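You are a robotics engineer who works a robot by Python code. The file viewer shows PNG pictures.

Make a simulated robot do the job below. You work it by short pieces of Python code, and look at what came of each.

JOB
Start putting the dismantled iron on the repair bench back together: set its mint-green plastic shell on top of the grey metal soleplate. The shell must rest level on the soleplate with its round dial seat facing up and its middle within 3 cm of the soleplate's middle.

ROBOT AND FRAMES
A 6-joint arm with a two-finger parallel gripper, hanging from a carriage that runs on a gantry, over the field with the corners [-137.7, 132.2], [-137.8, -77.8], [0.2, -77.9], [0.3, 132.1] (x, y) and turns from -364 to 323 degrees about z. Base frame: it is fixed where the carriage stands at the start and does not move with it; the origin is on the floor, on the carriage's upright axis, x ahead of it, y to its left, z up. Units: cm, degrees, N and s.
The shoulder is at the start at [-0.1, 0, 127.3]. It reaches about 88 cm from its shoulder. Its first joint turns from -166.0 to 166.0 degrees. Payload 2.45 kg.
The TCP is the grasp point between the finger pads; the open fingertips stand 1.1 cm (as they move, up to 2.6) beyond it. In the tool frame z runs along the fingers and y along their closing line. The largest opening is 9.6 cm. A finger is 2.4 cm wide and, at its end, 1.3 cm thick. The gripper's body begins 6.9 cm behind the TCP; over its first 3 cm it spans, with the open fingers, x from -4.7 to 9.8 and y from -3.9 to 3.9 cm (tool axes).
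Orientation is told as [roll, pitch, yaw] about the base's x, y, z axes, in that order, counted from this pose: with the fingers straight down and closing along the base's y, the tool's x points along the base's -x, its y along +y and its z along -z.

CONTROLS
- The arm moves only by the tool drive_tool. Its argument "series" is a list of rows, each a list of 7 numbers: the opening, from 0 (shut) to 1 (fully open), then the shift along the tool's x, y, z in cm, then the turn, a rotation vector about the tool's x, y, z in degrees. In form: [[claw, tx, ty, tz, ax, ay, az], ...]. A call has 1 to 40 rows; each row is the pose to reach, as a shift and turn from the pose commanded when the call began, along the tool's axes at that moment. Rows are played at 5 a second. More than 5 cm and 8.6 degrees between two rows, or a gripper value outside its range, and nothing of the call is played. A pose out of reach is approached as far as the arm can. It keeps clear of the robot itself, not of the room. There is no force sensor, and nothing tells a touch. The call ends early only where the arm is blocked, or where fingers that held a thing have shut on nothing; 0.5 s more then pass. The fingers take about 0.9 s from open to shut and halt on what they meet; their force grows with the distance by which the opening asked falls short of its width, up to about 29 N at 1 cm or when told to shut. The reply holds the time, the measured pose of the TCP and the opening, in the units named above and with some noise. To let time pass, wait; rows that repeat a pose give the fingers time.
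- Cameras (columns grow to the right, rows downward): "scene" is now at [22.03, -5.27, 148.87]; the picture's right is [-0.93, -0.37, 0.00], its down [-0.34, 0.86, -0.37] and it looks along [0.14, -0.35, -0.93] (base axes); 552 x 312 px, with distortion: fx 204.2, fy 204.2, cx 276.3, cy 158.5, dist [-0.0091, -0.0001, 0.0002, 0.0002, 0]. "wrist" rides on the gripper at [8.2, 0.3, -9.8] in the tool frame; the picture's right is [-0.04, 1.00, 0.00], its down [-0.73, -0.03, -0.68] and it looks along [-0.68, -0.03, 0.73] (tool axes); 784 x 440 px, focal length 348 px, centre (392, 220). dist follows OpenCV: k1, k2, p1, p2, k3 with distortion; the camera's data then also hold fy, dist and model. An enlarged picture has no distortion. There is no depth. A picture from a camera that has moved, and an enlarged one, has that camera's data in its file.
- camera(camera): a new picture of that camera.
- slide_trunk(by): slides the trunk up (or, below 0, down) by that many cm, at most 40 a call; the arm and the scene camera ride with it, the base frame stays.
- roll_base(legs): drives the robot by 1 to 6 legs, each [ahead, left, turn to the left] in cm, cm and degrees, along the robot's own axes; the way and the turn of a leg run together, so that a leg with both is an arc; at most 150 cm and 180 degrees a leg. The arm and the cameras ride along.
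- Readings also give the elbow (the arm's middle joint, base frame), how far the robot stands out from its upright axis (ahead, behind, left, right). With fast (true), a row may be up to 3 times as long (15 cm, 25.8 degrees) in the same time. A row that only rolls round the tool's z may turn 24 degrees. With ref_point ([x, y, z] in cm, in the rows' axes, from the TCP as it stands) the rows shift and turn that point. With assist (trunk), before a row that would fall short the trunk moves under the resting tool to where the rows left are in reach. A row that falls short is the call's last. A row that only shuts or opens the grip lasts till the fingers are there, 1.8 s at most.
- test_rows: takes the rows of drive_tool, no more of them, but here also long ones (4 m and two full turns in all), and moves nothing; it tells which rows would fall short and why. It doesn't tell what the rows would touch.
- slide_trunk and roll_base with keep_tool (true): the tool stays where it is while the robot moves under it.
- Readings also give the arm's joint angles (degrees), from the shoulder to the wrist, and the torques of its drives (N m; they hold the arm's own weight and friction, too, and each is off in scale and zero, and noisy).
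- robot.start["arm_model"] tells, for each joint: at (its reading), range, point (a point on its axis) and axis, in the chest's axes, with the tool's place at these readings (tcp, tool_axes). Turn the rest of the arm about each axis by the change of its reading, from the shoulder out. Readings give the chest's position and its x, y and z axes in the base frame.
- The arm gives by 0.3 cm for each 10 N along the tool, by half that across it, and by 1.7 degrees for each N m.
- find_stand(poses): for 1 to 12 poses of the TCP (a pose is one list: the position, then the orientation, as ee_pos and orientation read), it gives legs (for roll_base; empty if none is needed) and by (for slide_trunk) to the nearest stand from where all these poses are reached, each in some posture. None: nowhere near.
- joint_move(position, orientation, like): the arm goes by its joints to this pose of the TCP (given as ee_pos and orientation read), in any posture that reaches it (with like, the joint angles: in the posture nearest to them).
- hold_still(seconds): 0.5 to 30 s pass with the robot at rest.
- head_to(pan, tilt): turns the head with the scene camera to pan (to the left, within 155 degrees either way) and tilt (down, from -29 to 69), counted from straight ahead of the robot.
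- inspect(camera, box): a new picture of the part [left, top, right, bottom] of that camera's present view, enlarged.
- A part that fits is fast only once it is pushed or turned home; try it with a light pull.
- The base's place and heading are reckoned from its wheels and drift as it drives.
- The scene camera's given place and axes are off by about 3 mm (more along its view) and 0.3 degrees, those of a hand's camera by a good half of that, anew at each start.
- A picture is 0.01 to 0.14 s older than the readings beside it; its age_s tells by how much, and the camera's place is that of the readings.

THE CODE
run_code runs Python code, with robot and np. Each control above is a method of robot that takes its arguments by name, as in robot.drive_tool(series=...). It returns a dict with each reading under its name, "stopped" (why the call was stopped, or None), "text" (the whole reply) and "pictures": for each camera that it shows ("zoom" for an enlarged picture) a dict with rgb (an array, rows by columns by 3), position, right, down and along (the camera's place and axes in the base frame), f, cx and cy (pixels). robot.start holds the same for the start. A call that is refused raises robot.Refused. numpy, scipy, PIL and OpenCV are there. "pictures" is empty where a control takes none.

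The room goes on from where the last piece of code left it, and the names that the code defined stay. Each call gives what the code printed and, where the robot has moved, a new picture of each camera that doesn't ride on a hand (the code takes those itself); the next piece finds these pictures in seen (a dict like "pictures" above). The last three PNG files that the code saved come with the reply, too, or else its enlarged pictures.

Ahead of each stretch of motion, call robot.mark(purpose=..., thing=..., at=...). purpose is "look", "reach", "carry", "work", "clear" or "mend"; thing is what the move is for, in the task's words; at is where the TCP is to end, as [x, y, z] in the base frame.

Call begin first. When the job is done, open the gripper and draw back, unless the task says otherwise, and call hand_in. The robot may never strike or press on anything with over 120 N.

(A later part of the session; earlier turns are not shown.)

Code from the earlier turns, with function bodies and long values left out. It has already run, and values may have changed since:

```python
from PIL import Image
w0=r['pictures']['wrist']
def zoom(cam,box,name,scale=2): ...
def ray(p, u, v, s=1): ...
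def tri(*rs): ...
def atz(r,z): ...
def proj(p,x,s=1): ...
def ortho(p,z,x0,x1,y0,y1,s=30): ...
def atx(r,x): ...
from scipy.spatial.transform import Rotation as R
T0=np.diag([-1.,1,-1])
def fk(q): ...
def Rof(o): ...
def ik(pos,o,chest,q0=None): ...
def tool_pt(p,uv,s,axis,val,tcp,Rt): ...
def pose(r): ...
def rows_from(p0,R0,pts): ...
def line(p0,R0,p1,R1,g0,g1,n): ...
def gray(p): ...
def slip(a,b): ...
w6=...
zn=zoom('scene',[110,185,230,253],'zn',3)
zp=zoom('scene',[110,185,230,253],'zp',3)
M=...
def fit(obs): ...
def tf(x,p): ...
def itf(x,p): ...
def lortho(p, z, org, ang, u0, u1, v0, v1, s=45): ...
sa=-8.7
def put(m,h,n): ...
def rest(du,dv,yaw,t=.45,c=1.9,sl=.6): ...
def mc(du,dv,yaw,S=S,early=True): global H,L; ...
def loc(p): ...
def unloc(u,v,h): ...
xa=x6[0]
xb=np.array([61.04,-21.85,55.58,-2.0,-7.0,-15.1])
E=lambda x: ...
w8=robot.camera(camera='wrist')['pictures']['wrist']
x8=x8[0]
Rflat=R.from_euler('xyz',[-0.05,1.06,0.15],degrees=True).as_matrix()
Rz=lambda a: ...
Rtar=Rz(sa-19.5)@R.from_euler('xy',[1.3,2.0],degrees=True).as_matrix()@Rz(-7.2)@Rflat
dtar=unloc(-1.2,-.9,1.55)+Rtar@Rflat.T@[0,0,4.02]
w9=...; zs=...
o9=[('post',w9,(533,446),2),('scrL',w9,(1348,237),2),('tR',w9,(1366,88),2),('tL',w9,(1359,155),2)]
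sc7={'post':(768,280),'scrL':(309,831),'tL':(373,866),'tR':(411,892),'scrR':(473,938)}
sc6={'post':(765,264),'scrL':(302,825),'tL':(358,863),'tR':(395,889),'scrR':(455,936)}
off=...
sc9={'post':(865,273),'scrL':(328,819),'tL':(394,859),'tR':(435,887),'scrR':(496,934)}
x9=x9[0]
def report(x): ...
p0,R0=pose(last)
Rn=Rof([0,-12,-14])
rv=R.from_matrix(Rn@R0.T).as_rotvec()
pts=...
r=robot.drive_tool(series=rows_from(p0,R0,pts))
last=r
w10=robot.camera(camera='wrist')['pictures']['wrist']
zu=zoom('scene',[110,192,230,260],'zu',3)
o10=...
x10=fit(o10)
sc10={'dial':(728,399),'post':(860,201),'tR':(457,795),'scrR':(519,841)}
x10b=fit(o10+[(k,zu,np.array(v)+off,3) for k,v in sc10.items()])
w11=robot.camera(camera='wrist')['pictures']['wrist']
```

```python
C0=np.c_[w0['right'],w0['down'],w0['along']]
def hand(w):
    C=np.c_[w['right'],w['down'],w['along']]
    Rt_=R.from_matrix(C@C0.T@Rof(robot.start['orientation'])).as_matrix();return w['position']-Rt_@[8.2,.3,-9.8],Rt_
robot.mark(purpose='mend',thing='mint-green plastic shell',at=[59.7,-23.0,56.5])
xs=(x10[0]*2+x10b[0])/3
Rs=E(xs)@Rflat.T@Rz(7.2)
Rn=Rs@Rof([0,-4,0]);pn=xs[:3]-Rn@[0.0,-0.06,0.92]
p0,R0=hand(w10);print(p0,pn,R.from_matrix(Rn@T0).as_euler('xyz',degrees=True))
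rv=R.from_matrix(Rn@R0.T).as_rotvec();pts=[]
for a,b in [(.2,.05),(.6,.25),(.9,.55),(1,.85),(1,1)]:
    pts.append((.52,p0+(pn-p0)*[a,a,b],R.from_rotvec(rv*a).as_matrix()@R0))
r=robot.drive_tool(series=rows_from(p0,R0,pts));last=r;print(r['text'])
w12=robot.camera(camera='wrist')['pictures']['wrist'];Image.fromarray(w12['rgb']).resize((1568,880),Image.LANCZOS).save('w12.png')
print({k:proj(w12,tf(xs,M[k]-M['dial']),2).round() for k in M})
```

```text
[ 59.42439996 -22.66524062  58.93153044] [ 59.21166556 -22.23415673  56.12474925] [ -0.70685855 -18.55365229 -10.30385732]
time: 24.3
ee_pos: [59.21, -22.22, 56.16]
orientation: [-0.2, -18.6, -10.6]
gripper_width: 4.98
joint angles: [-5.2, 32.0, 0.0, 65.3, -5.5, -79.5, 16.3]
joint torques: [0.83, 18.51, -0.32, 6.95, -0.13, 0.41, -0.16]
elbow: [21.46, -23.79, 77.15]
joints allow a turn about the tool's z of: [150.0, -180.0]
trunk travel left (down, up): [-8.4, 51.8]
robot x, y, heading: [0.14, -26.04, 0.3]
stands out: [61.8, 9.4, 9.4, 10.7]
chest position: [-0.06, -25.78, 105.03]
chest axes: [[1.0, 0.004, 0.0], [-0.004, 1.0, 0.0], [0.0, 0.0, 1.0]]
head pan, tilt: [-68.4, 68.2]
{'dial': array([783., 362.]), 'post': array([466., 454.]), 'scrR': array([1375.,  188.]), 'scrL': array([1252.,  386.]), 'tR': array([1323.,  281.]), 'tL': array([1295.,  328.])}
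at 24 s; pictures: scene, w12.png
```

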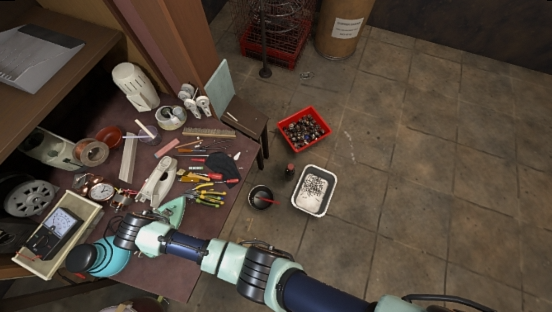

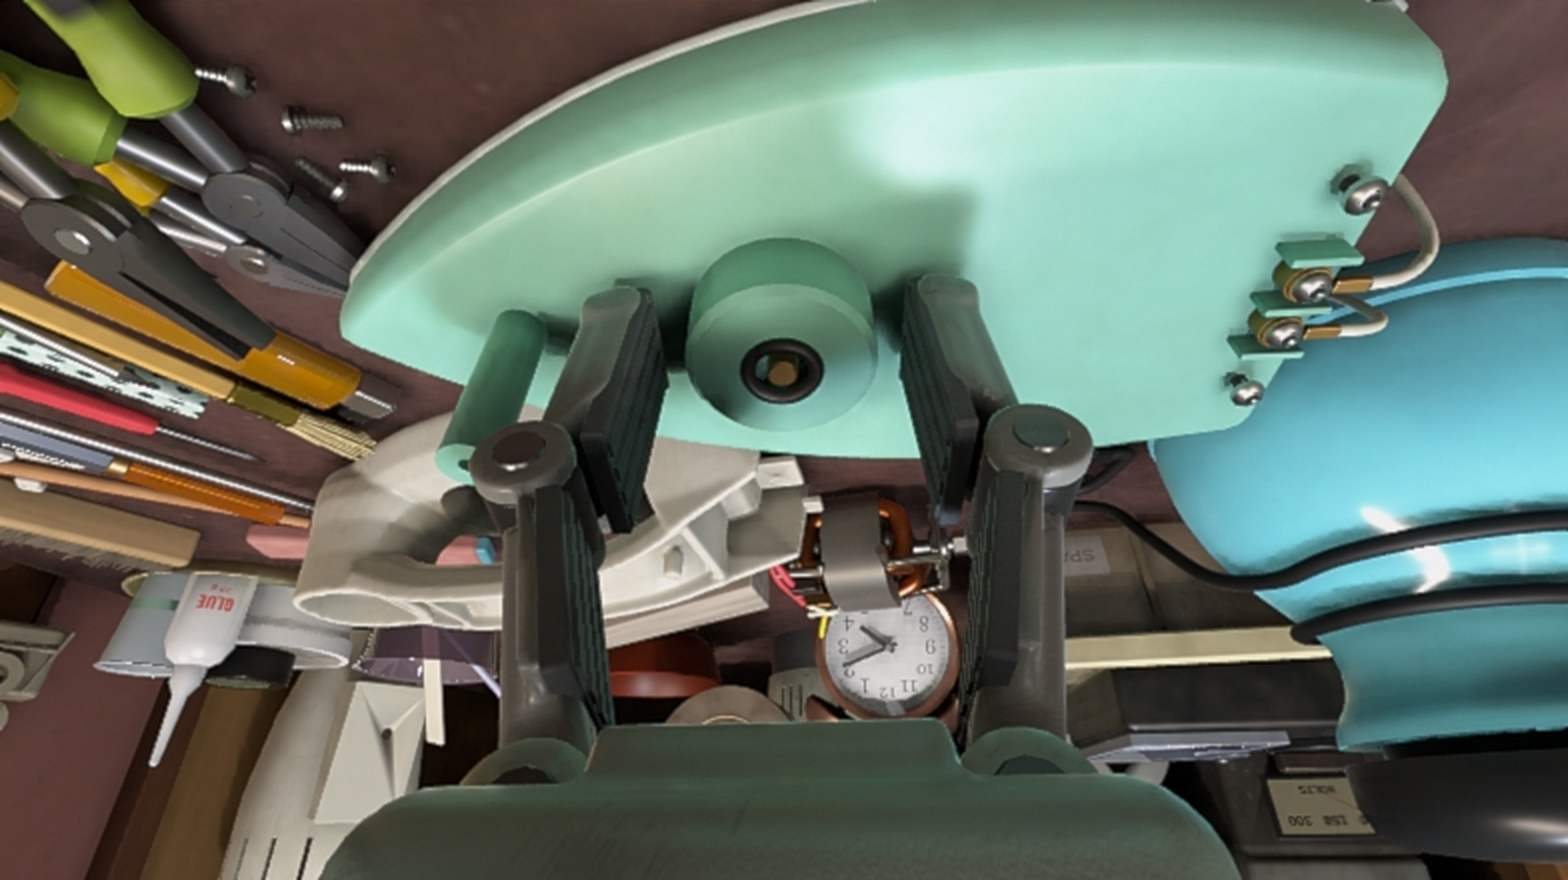

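```python
o12=[('dial',w12,(782,373),2),('post',w12,(468,466),2),('scrR',w12,(1373,196),2),('scrL',w12,(1252,395),2),('tR',w12,(1320,290),2),('tL',w12,(1290,336),2)]
x12=fit(o12);print(x12);x12=x12[0];p0,R0=hand(w12);print((R0.T@(x12[:3]-p0)).round(2),(R0.T@(E(x12)@Rflat.T)[:,2]).round(3))
r=robot.drive_tool(series=[[0,0,0,0,0,0,0]]);print(r['gripper_width'],r['joint torques']);last=r
w13=robot.camera(camera='wrist')['pictures']['wrist'];sl=slip(w12,w13);print(sl)
Image.fromarray(w13['rgb']).resize((1568,880),Image.LANCZOS).save('w13.png')
if np.abs(sl[1:]).max()<3.5 and r['gripper_width']>3.3:
    Rlev=Rz(sa-2.5-7.2)@Rflat;rv=R.from_matrix(Rlev@E(x12).T).as_rotvec();sp=np.array([61.72,-20.97,53.35]);pts=[]
    for a,h in [(.04,.15),(.17,.4),(.38,.6),(.62,.8),(.83,.9),(.96,1.0),(1,1.0)]:
        d=R.from_rotvec(rv*a).as_matrix();pts.append((0,sp+d@(p0-sp)+[0,0,h],d@R0))
    r=robot.drive_tool(series=rows_from(p0,R0,pts));last=r;print(r['text'])
    w14=robot.camera(camera='wrist')['pictures']['wrist'];print(slip(w13,w14))
    Image.fromarray(w14['rgb']).resize((1568,880),Image.LANCZOS).save('w14.png')
    zw=zoom('scene',[110,185,230,253],'zw',3)
```

```text
(array([ 59.64, -22.41,  55.4 ,   1.05, -13.76, -17.24]), np.float64(2.9))
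[-0.02 -0.05  0.98] [-0.064  0.002 -0.998]
3.58 [0.42, 18.67, -0.27, 7.02, -0.13, 0.46, -0.16]
[[-11.25 -13.25]
 [ -0.5    0.25]
 [ -0.25   0.5 ]
 [ -0.25   0.5 ]]
time: 27.2
ee_pos: [59.83, -22.59, 57.65]
orientation: [-0.1, -4.1, -11.5]
gripper_width: 3.58
joint angles: [-3.4, 46.1, 0.0, 44.5, -1.1, -86.6, 15.3]
joint torques: [0.4, 22.7, -0.38, 6.98, -0.01, 0.12, -0.14]
elbow: [27.88, -24.05, 83.18]
joints allow a turn about the tool's z of: [150.0, -180.0]
trunk travel left (down, up): [-8.4, 51.8]
robot x, y, heading: [0.14, -26.04, 0.3]
stands out: [64.3, 9.4, 9.4, 10.7]
chest position: [-0.06, -25.78, 105.03]
chest axes: [[1.0, 0.004, 0.0], [-0.004, 1.0, 0.0], [0.0, 0.0, 1.0]]
head pan, tilt: [-68.4, 68.2]
[[-0.25  0.  ]
 [ 0.   -1.5 ]
 [ 0.25 -0.5 ]
 [ 0.   -0.5 ]]
zw {'position': array([ 22.07, -31.03, 126.61]), 'right': array([-0.9285, -0.3712,  0.0001]), 'down': array([-0.3447,  0.862 , -0.3717]), 'along': array([ 0.1379, -0.3451, -0.9284]), 'f': 928.5, 'cx': 762.8, 'cy': -119.6, 'age_s': 0.035} (315, 552, 3)
at 27 s; pictures: scene, w13.png, w14.png, zw.png
```

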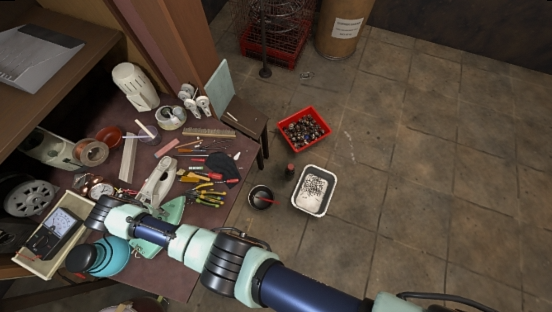

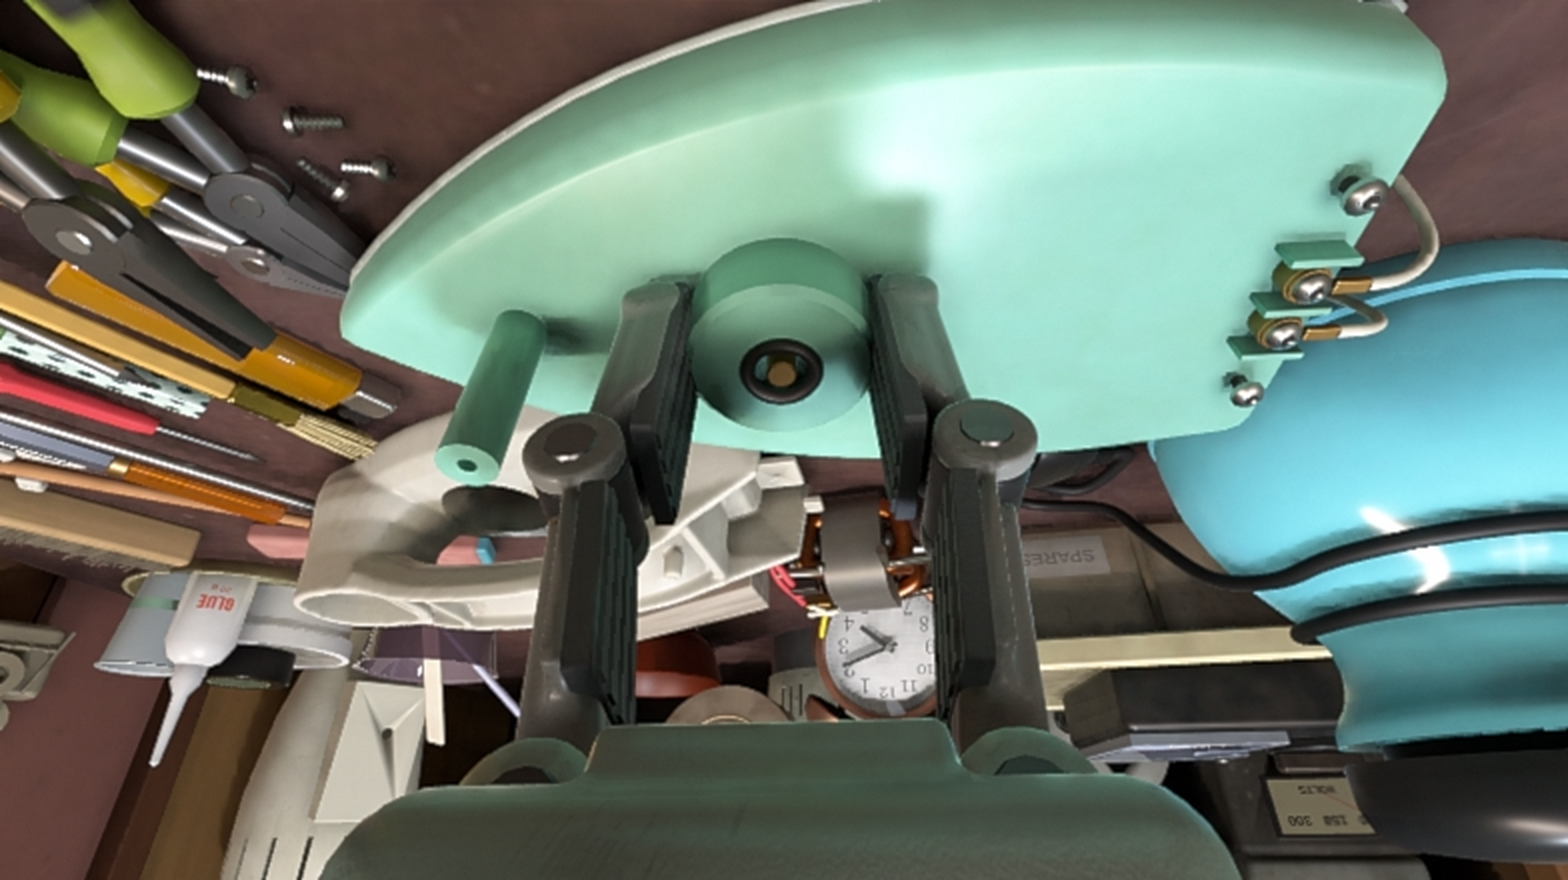

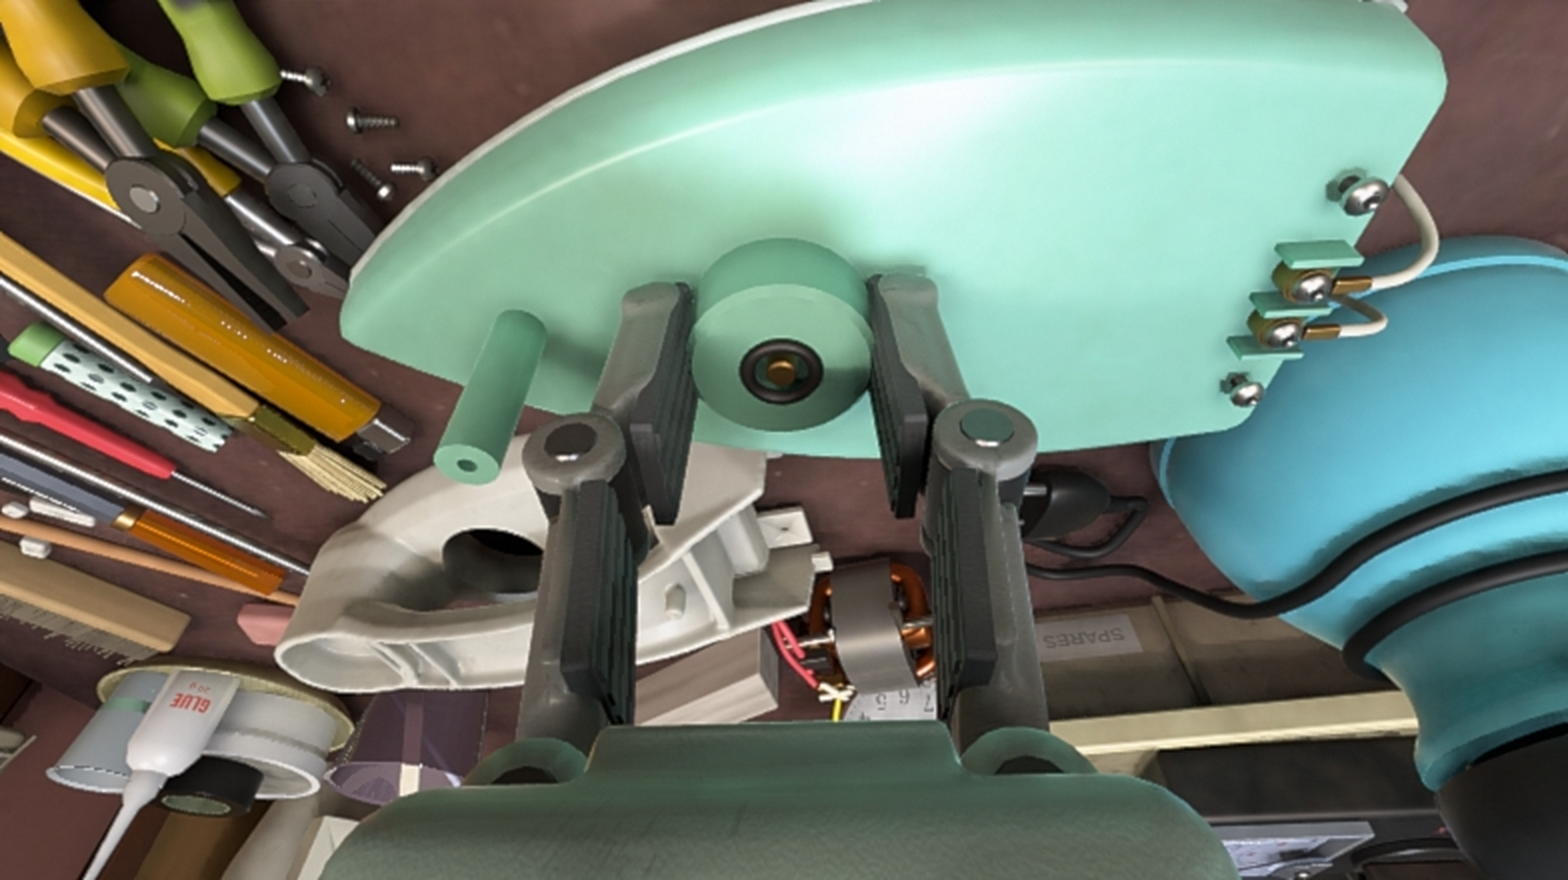

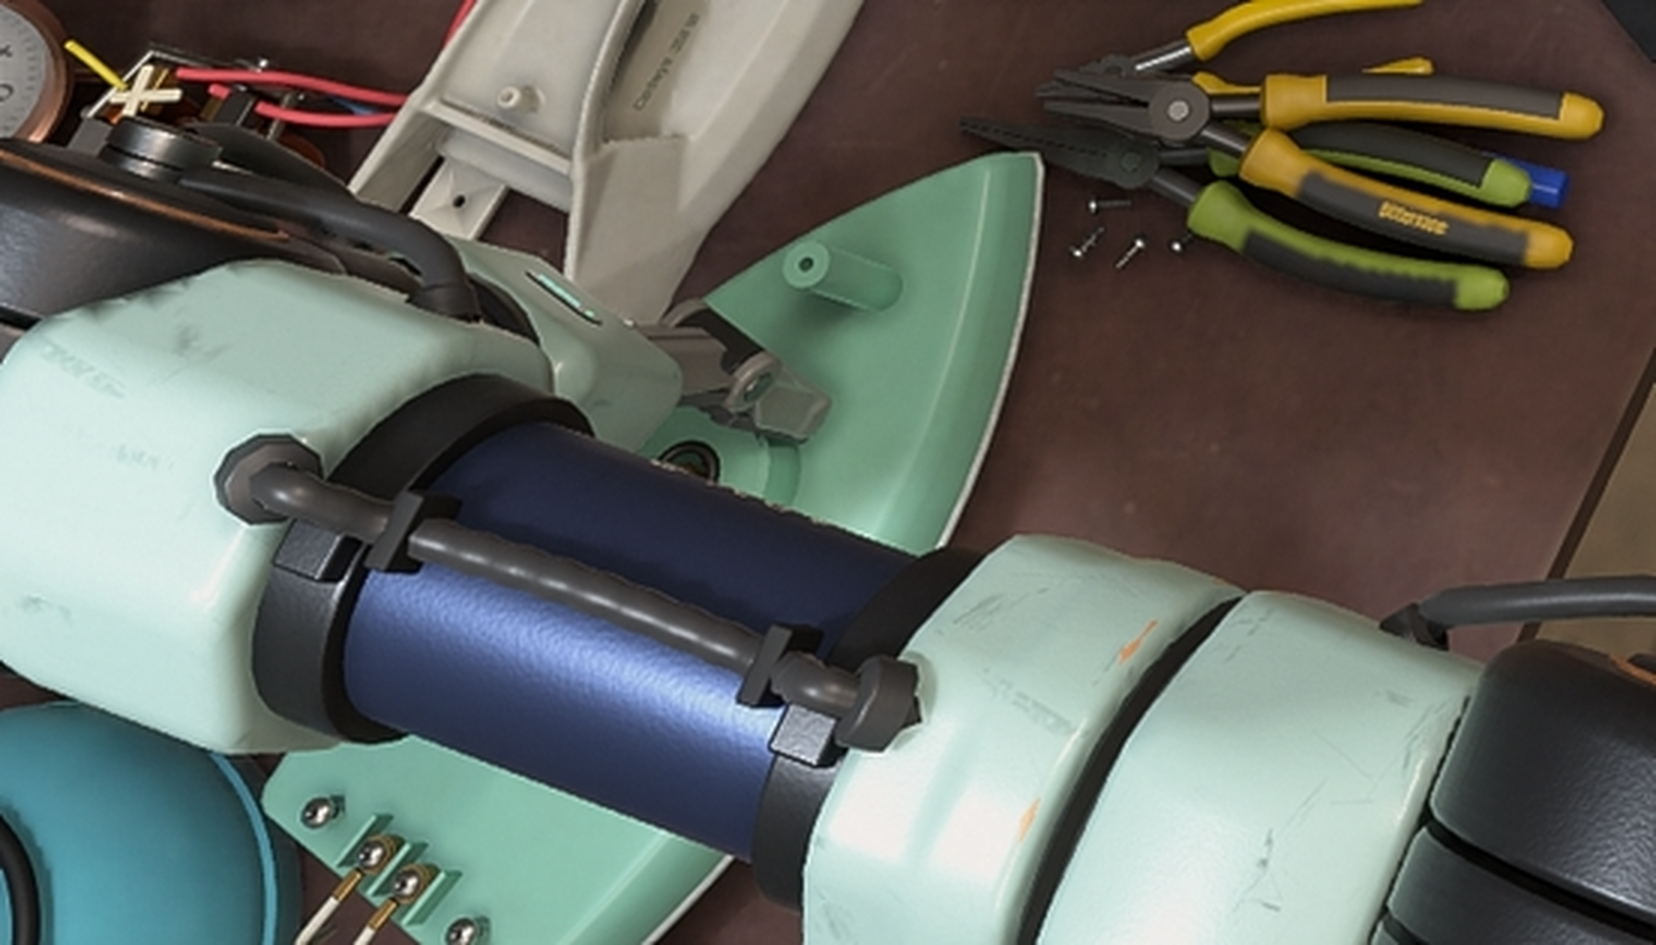

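```python
x14=fit([(k,w14,uv,s_) for k,_,uv,s_ in o12])[0];report(x14)
p0,R0=hand(w14)
dR=Rtar@E(x14).T;R1=dR@R0;p1=dtar+dR@(p0-x14[:3]);print(p1,R.from_matrix(R1@T0).as_euler('xyz',degrees=True))
rows=rows_from(p0,R0,line(p0,R0,p1+[0,0,.8],R1,0,0,8));t=robot.test_rows(series=rows+rows_from(p0,R0,[(0,p1-[0,0,.4],R1)]));print(t['text'])
if 'every row is in reach' in t['text']:
    r=robot.drive_tool(series=rows);print(r['text']);last=r
    w15=robot.camera(camera='wrist')['pictures']['wrist'];Image.fromarray(w15['rgb']).resize((1568,880),Image.LANCZOS).save('w15.png')
    print(slip(w14,w15));x15=fit([(k,w15,uv,s_) for k,_,uv,s_ in o12])[0];report(x15)
    zx=zoom('scene',[110,192,230,260],'zx',3)
```

```text
tilt 0.3 euler [-0.1 -0.3 -2.3]
dial foot [-1.16 -0.6   2.72]
middle [-1.14 -0.05  2.72]
tip [ -1.57 -10.84   2.75]
rear near [-5.46 10.93  2.67]
rear far [ 4.04 10.55  2.71]
near [-6.44  2.61  2.69]
far [4.35 2.18 2.74]
[ 59.88050259 -23.01398674  56.54758578] [  1.36812953  -1.67216872 -29.00753047]
every row is in reach
time: 29.2
ee_pos: [60.02, -22.88, 57.24]
orientation: [1.5, -1.7, -29.0]
gripper_width: 3.58
joint angles: [-2.4, 48.7, 0.0, 38.8, 0.3, -85.2, 31.6]
joint torques: [0.71, 22.2, -0.24, 6.61, -0.01, 0.09, -0.15]
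elbow: [28.79, -24.45, 84.42]
joints allow a turn about the tool's z of: [140.0, -200.0]
trunk travel left (down, up): [-8.4, 51.8]
robot x, y, heading: [0.14, -26.04, 0.3]
stands out: [64.6, 9.4, 9.4, 10.7]
chest position: [-0.07, -25.78, 105.03]
chest axes: [[1.0, 0.004, 0.0], [-0.004, 1.0, 0.0], [0.0, 0.0, 1.0]]
head pan, tilt: [-68.4, 68.2]
[[ 0.   -0.5 ]
 [ 0.    0.  ]
 [-0.25  0.  ]
 [ 0.   -0.25]]
tilt 2.4 euler [  1.3   2.  -19.6]
dial foot [-1.01 -0.85  2.38]
middle [-0.83 -0.34  2.4 ]
tip [ -4.46 -10.51   2.15]
rear near [-1.67 11.42  2.81]
rear far [7.27 8.24 2.47]
near [-5.09  3.78  2.64]
far [5.08 0.16 2.26]
zx {'position': array([ 22.08, -31.03, 126.61]), 'right': array([-0.9285, -0.3712,  0.    ]), 'down': array([-0.3446,  0.862 , -0.3717]), 'along': array([ 0.138 , -0.3452, -0.9284]), 'f': 928.5, 'cx': 762.8, 'cy': -151.8, 'age_s': 0.028} (315, 552, 3)
at 29 s; pictures: scene, w15.png, zx.png
```

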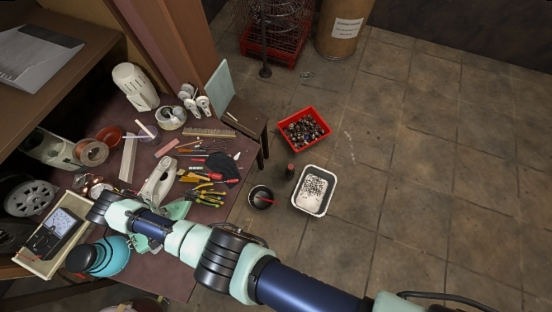

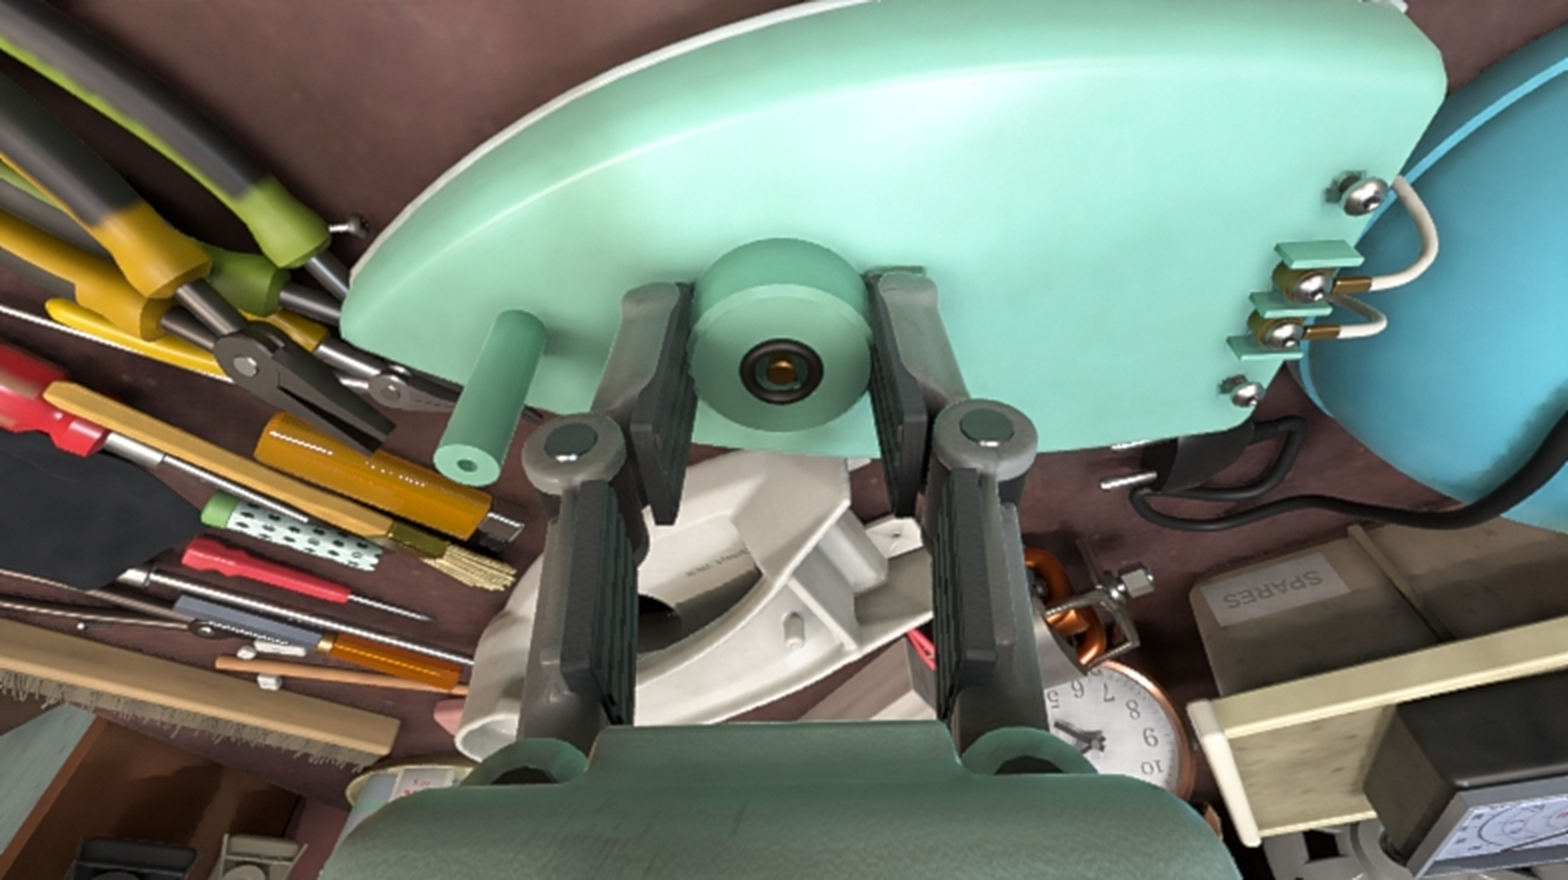

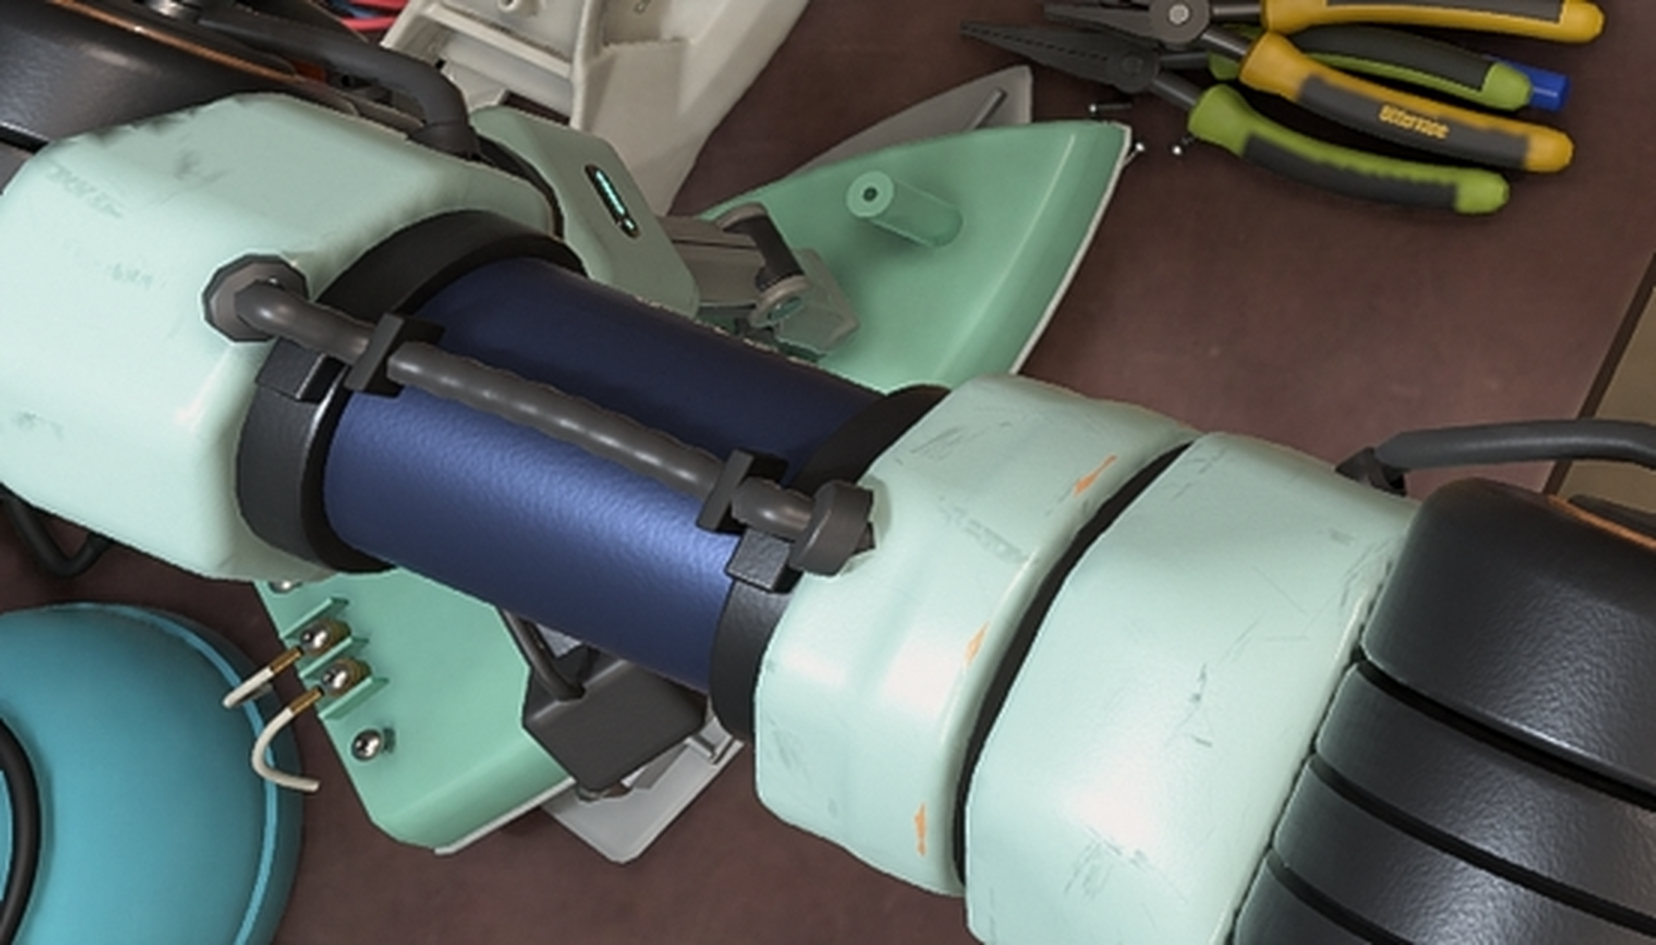

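```python
p0,R0=hand(w15);d=dtar-x15[:3];print(d)
r=robot.drive_tool(series=rows_from(p0,R0,[(0,p0+d*[a,a,b],R0) for a,b in [(.7,.35),(1,.7),(1,.9),(1,1.02)]]));last=r;print(r['text'])
w16=robot.camera(camera='wrist')['pictures']['wrist']
print(slip(w15,w16));x16=fit([(k,w16,uv,s_) for k,_,uv,s_ in o12])[0];report(x16)
zy=zoom('scene',[110,192,230,260],'zy',3)
```

```text
[-0.19181398 -0.01478901 -0.85348296]
time: 30.3
ee_pos: [59.77, -23.07, 56.58]
orientation: [1.6, -1.8, -29.0]
gripper_width: 3.58
joint angles: [-2.3, 48.4, 0.0, 38.1, 0.4, -84.0, 31.5]
joint torques: [0.41, 20.17, -0.01, 5.37, -0.05, 0.53, -0.15]
elbow: [28.85, -24.37, 84.51]
joints allow a turn about the tool's z of: [140.0, -200.0]
trunk travel left (down, up): [-8.4, 51.8]
robot x, y, heading: [0.13, -26.04, 0.3]
stands out: [64.4, 9.4, 9.4, 10.7]
chest position: [-0.07, -25.79, 105.05]
chest axes: [[1.0, 0.004, 0.0], [-0.004, 1.0, 0.0], [0.0, 0.0, 1.0]]
head pan, tilt: [-68.4, 68.2]
[[ 0.    0.  ]
 [ 0.    0.  ]
 [-0.25  0.  ]
 [ 0.    0.  ]]
tilt 2.4 euler [  1.4   1.9 -19.5]
dial foot [-1.22 -0.91  1.47]
middle [-1.04 -0.39  1.49]
tip [ -4.66 -10.57   1.22]
rear near [-1.9  11.37  1.91]
rear far [7.05 8.19 1.59]
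near [-5.31  3.72  1.73]
far [4.87 0.11 1.37]
zy {'position': array([ 22.07, -31.03, 126.63]), 'right': array([-0.9285, -0.3712,  0.    ]), 'down': array([-0.3446,  0.862 , -0.3717]), 'along': array([ 0.138 , -0.3452, -0.9283]), 'f': 928.5, 'cx': 762.8, 'cy': -151.8, 'age_s': 0.048} (315, 552, 3)
at 30 s; pictures: scene, zy.png
```

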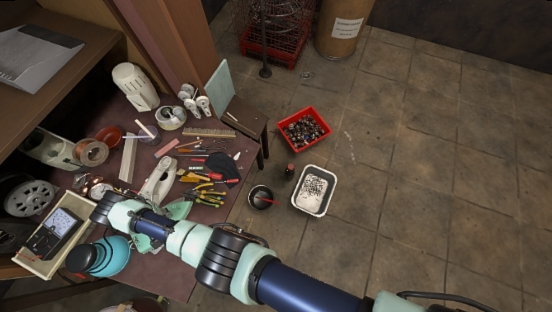

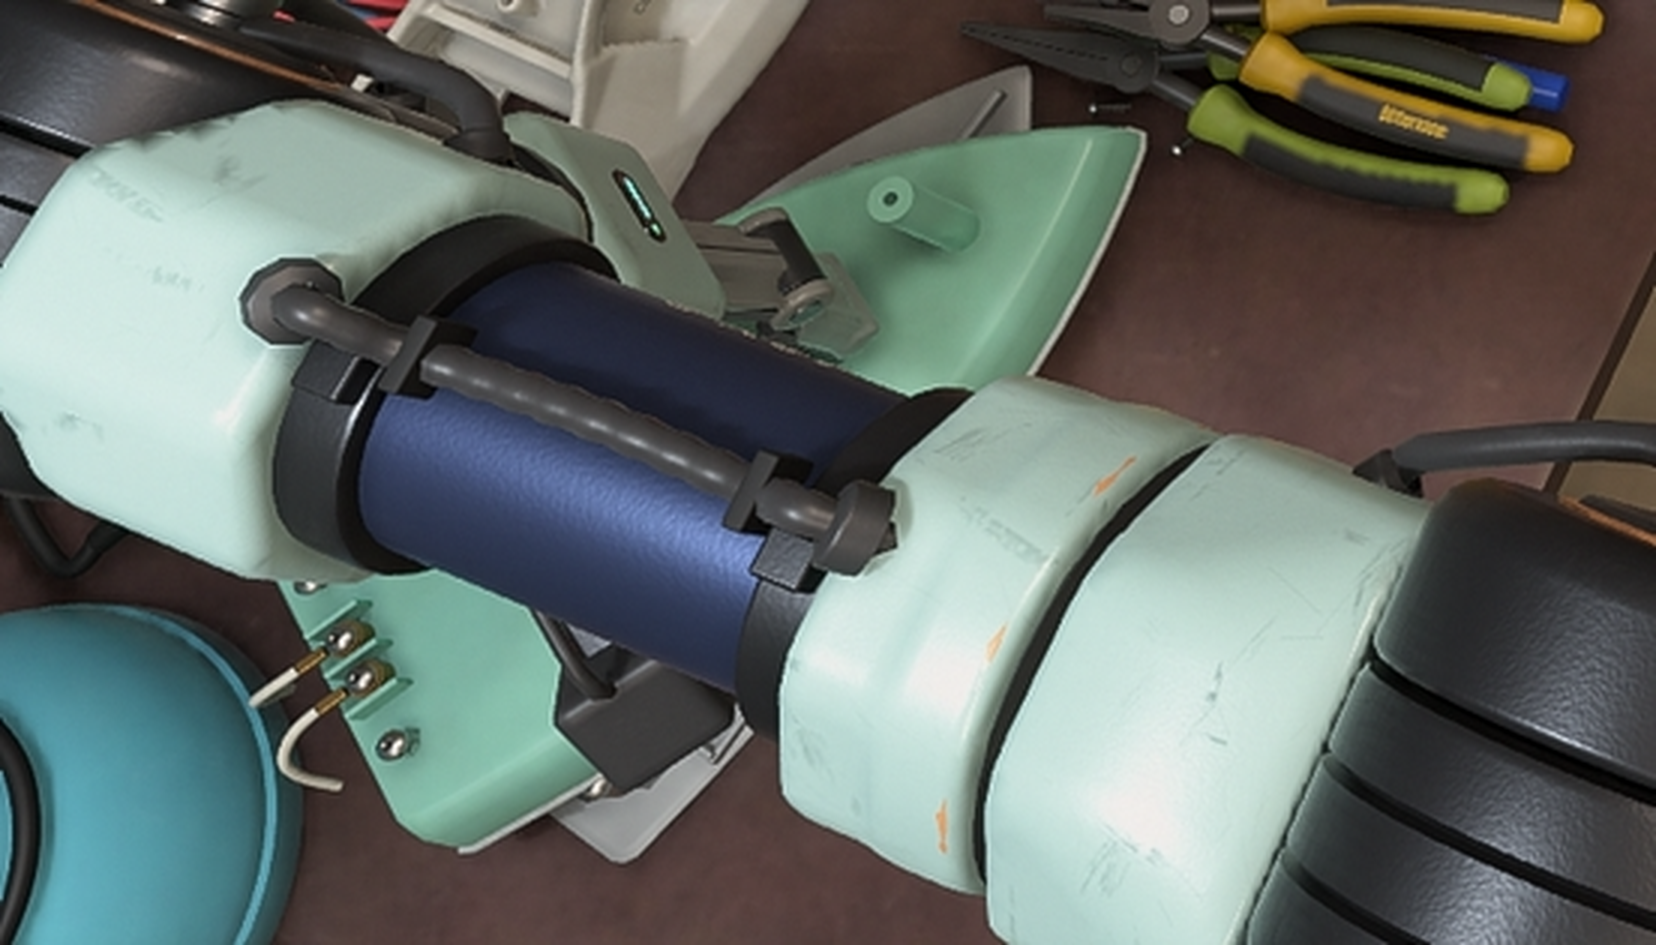

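```python
robot.mark(purpose='clear',thing='mint-green plastic shell',at=[59.8,-23.0,56.5])
r=robot.drive_tool(series=[[.52,0,0,0,0,0,0]]);last=r;print(r['time'],r['ee_pos'],r['gripper_width'],r['joint torques'])
w17=robot.camera(camera='wrist')['pictures']['wrist'];print(slip(w16,w17))
Image.fromarray(w17['rgb']).resize((1568,880),Image.LANCZOS).save('w17.png')
zz_=zoom('scene',[110,192,230,260],'zz',3)
```

```text
30.8 [59.62, -22.97, 56.27] 5.01 [1.25, 21.99, -0.17, 6.49, 0.04, -0.01, -0.15]
[[-2.25  8.25]
 [-0.25  6.  ]
 [ 0.25  4.25]
 [ 0.5   4.25]]
zz {'position': array([ 22.08, -31.03, 126.61]), 'right': array([-0.9285, -0.3712,  0.    ]), 'down': array([-0.3446,  0.862 , -0.3717]), 'along': array([ 0.138 , -0.3451, -0.9283]), 'f': 928.5, 'cx': 762.8, 'cy': -151.8, 'age_s': 0.037} (315, 552, 3)
at 31 s; pictures: scene, w17.png, zz.png
```

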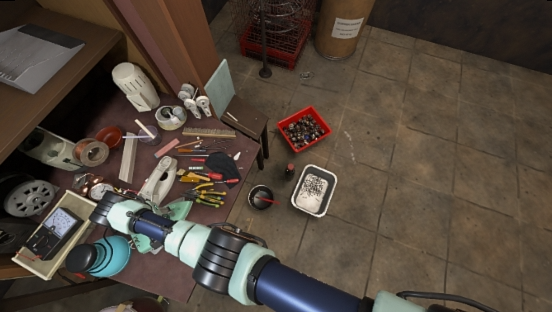

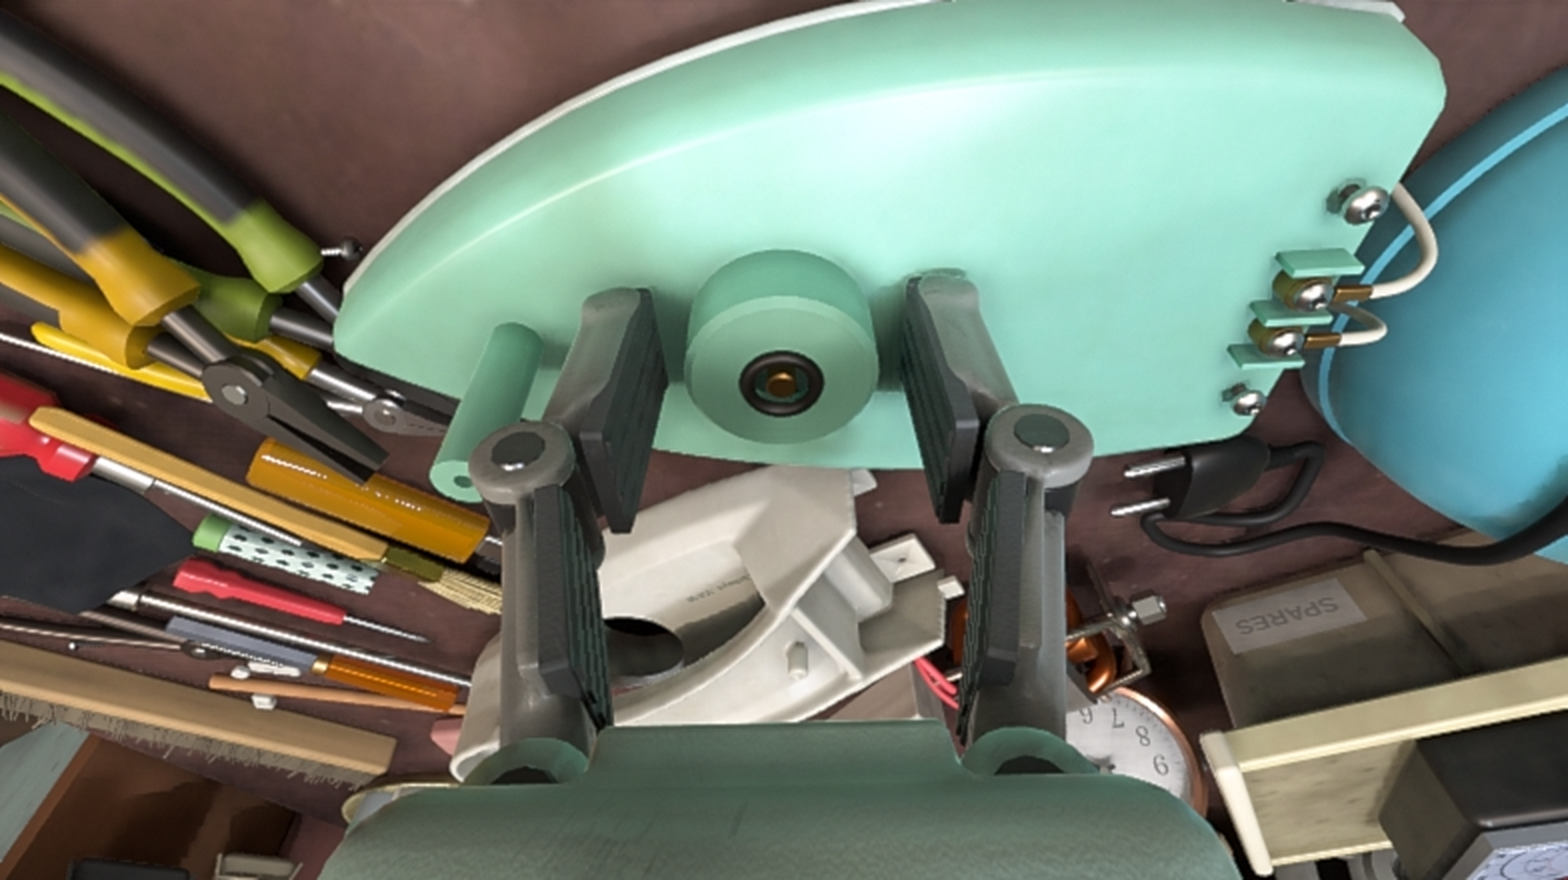

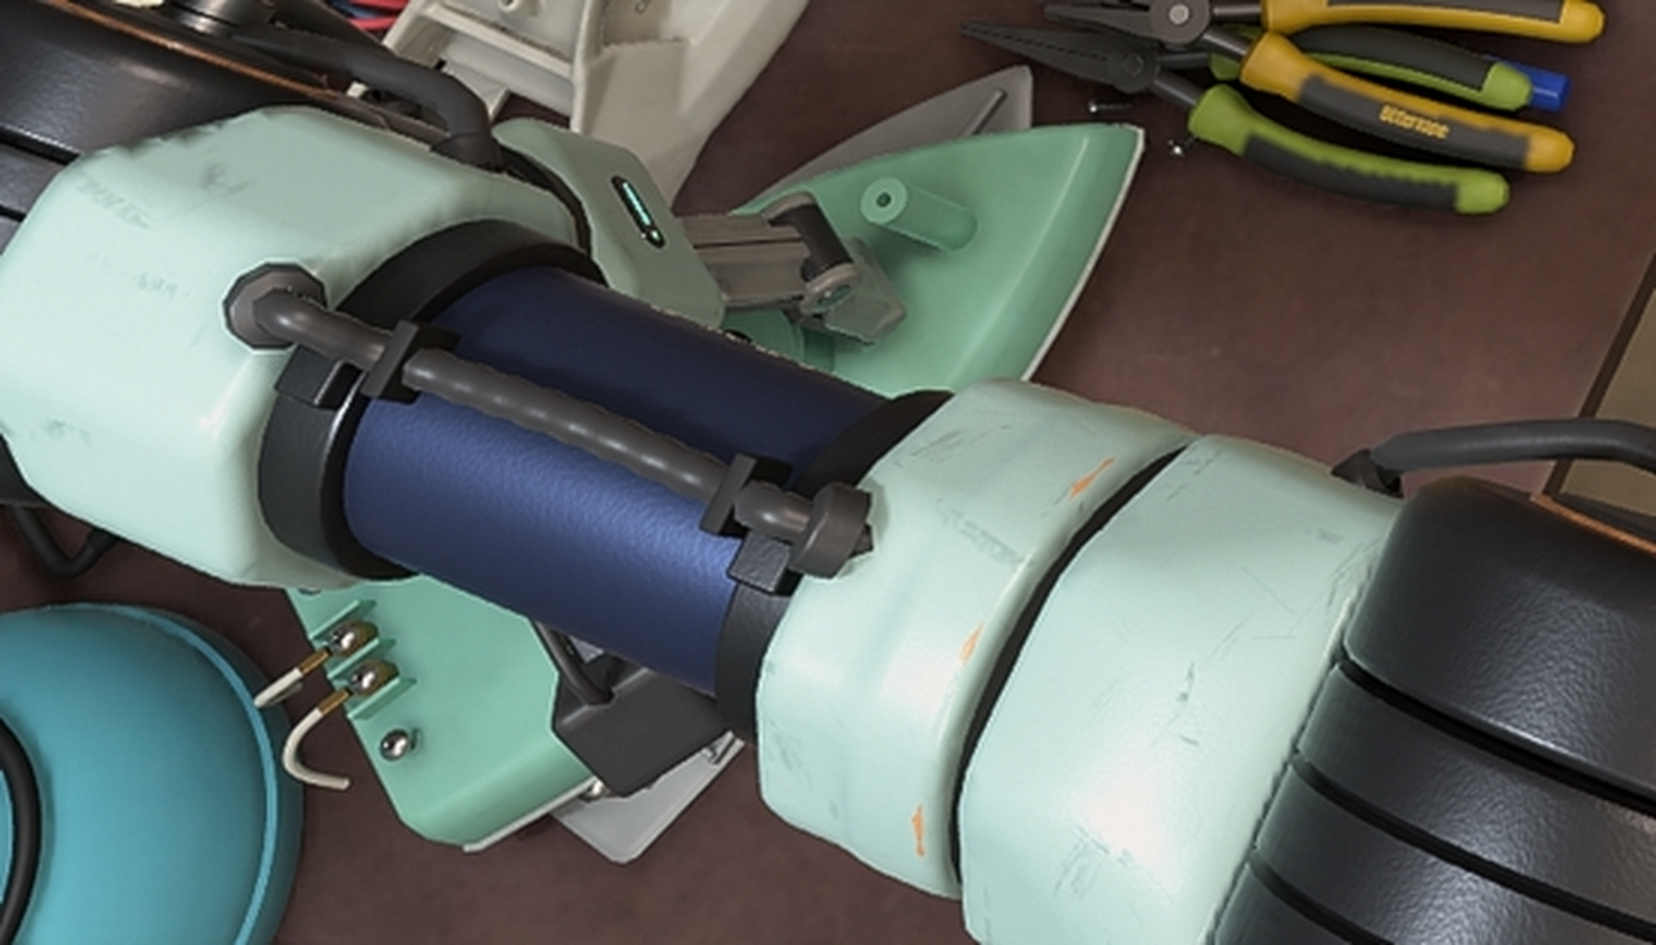

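```python
p0,R0=hand(w17);p1=np.array([47,-14,66.]);R1=Rof([0,-14,-15])
robot.mark(purpose='clear',thing='mint-green plastic shell',at=p1.tolist())
rv=R.from_matrix(R1@R0.T).as_rotvec();pts=[]
for a,h in [(0,.6),(0,2),(0,3.8),(.03,5.6),(.12,7.1),(.28,8.2),(.48,8.9),(.68,9.3),(.85,9.5),(.96,9.6),(1,9.6)]:
    p=p0+(p1-p0)*a;p[2]=p0[2]+h
    pts.append((.52+.48*a,p,R.from_rotvec(rv*a).as_matrix()@R0))
rows=rows_from(p0,R0,pts);t=robot.test_rows(series=rows);print(t['text'])
if 'every row is in reach' in t['text']:
    r=robot.drive_tool(series=rows);print(r['text']);last=r
    w18=robot.camera(camera='wrist')['pictures']['wrist'];Image.fromarray(w18['rgb']).resize((1568,880),Image.LANCZOS).save('w18.png')
    u,v=proj(w18,[60.2,-22,53]);z1=zoom('wrist',[int(u-160),int(v-90),int(u+160),int(v+90)],'z1',2)
    print({k:proj(z1,tf(x16,M[k]-M['dial']),2).round() for k in M})
    z2=zoom('scene',[110,192,230,260],'z2',3)
```

```text
every row is in reach
time: 33.6
ee_pos: [46.95, -14.01, 65.97]
orientation: [0.4, -14.2, -15.2]
gripper_width: 9.59
joint angles: [-17.2, 21.6, 0.0, 102.3, -7.8, -111.5, 29.0]
joint torques: [1.2, 15.49, -0.23, 5.78, 0.01, 0.24, -0.13]
elbow: [15.55, -20.87, 73.39]
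joints allow a turn about the tool's z of: [140.0, -200.0]
trunk travel left (down, up): [-8.4, 51.8]
robot x, y, heading: [0.14, -26.04, 0.3]
stands out: [50.0, 9.4, 18.7, 10.7]
chest position: [-0.06, -25.78, 105.03]
chest axes: [[1.0, 0.004, 0.0], [-0.004, 1.0, 0.0], [0.0, 0.0, 1.0]]
head pan, tilt: [-68.4, 68.2]
z1 {'position': array([ 37.11, -11.16,  73.51]), 'right': array([0.3007, 0.9536, 0.0169]), 'down': array([ 0.5159, -0.1776,  0.8381]), 'along': array([ 0.8022, -0.2432, -0.5453]), 'f': 850.5, 'cx': 492.2, 'cy': 310.4, 'age_s': 0.048} (440, 784, 3)
{'dial': array([720., 554.]), 'post': array([380., 619.]), 'scrR': array([1309.,  494.]), 'scrL': array([1230.,  621.]), 'tR': array([1273.,  555.]), 'tL': array([1256.,  586.])}
z2 {'position': array([ 22.08, -31.03, 126.61]), 'right': array([-0.9285, -0.3712,  0.    ]), 'down': array([-0.3446,  0.862 , -0.3717]), 'along': array([ 0.138 , -0.3451, -0.9284]), 'f': 928.5, 'cx': 762.8, 'cy': -151.8, 'age_s': 0.026} (315, 552, 3)
at 34 s; pictures: scene, w18.png, z1.png, z2.png
```

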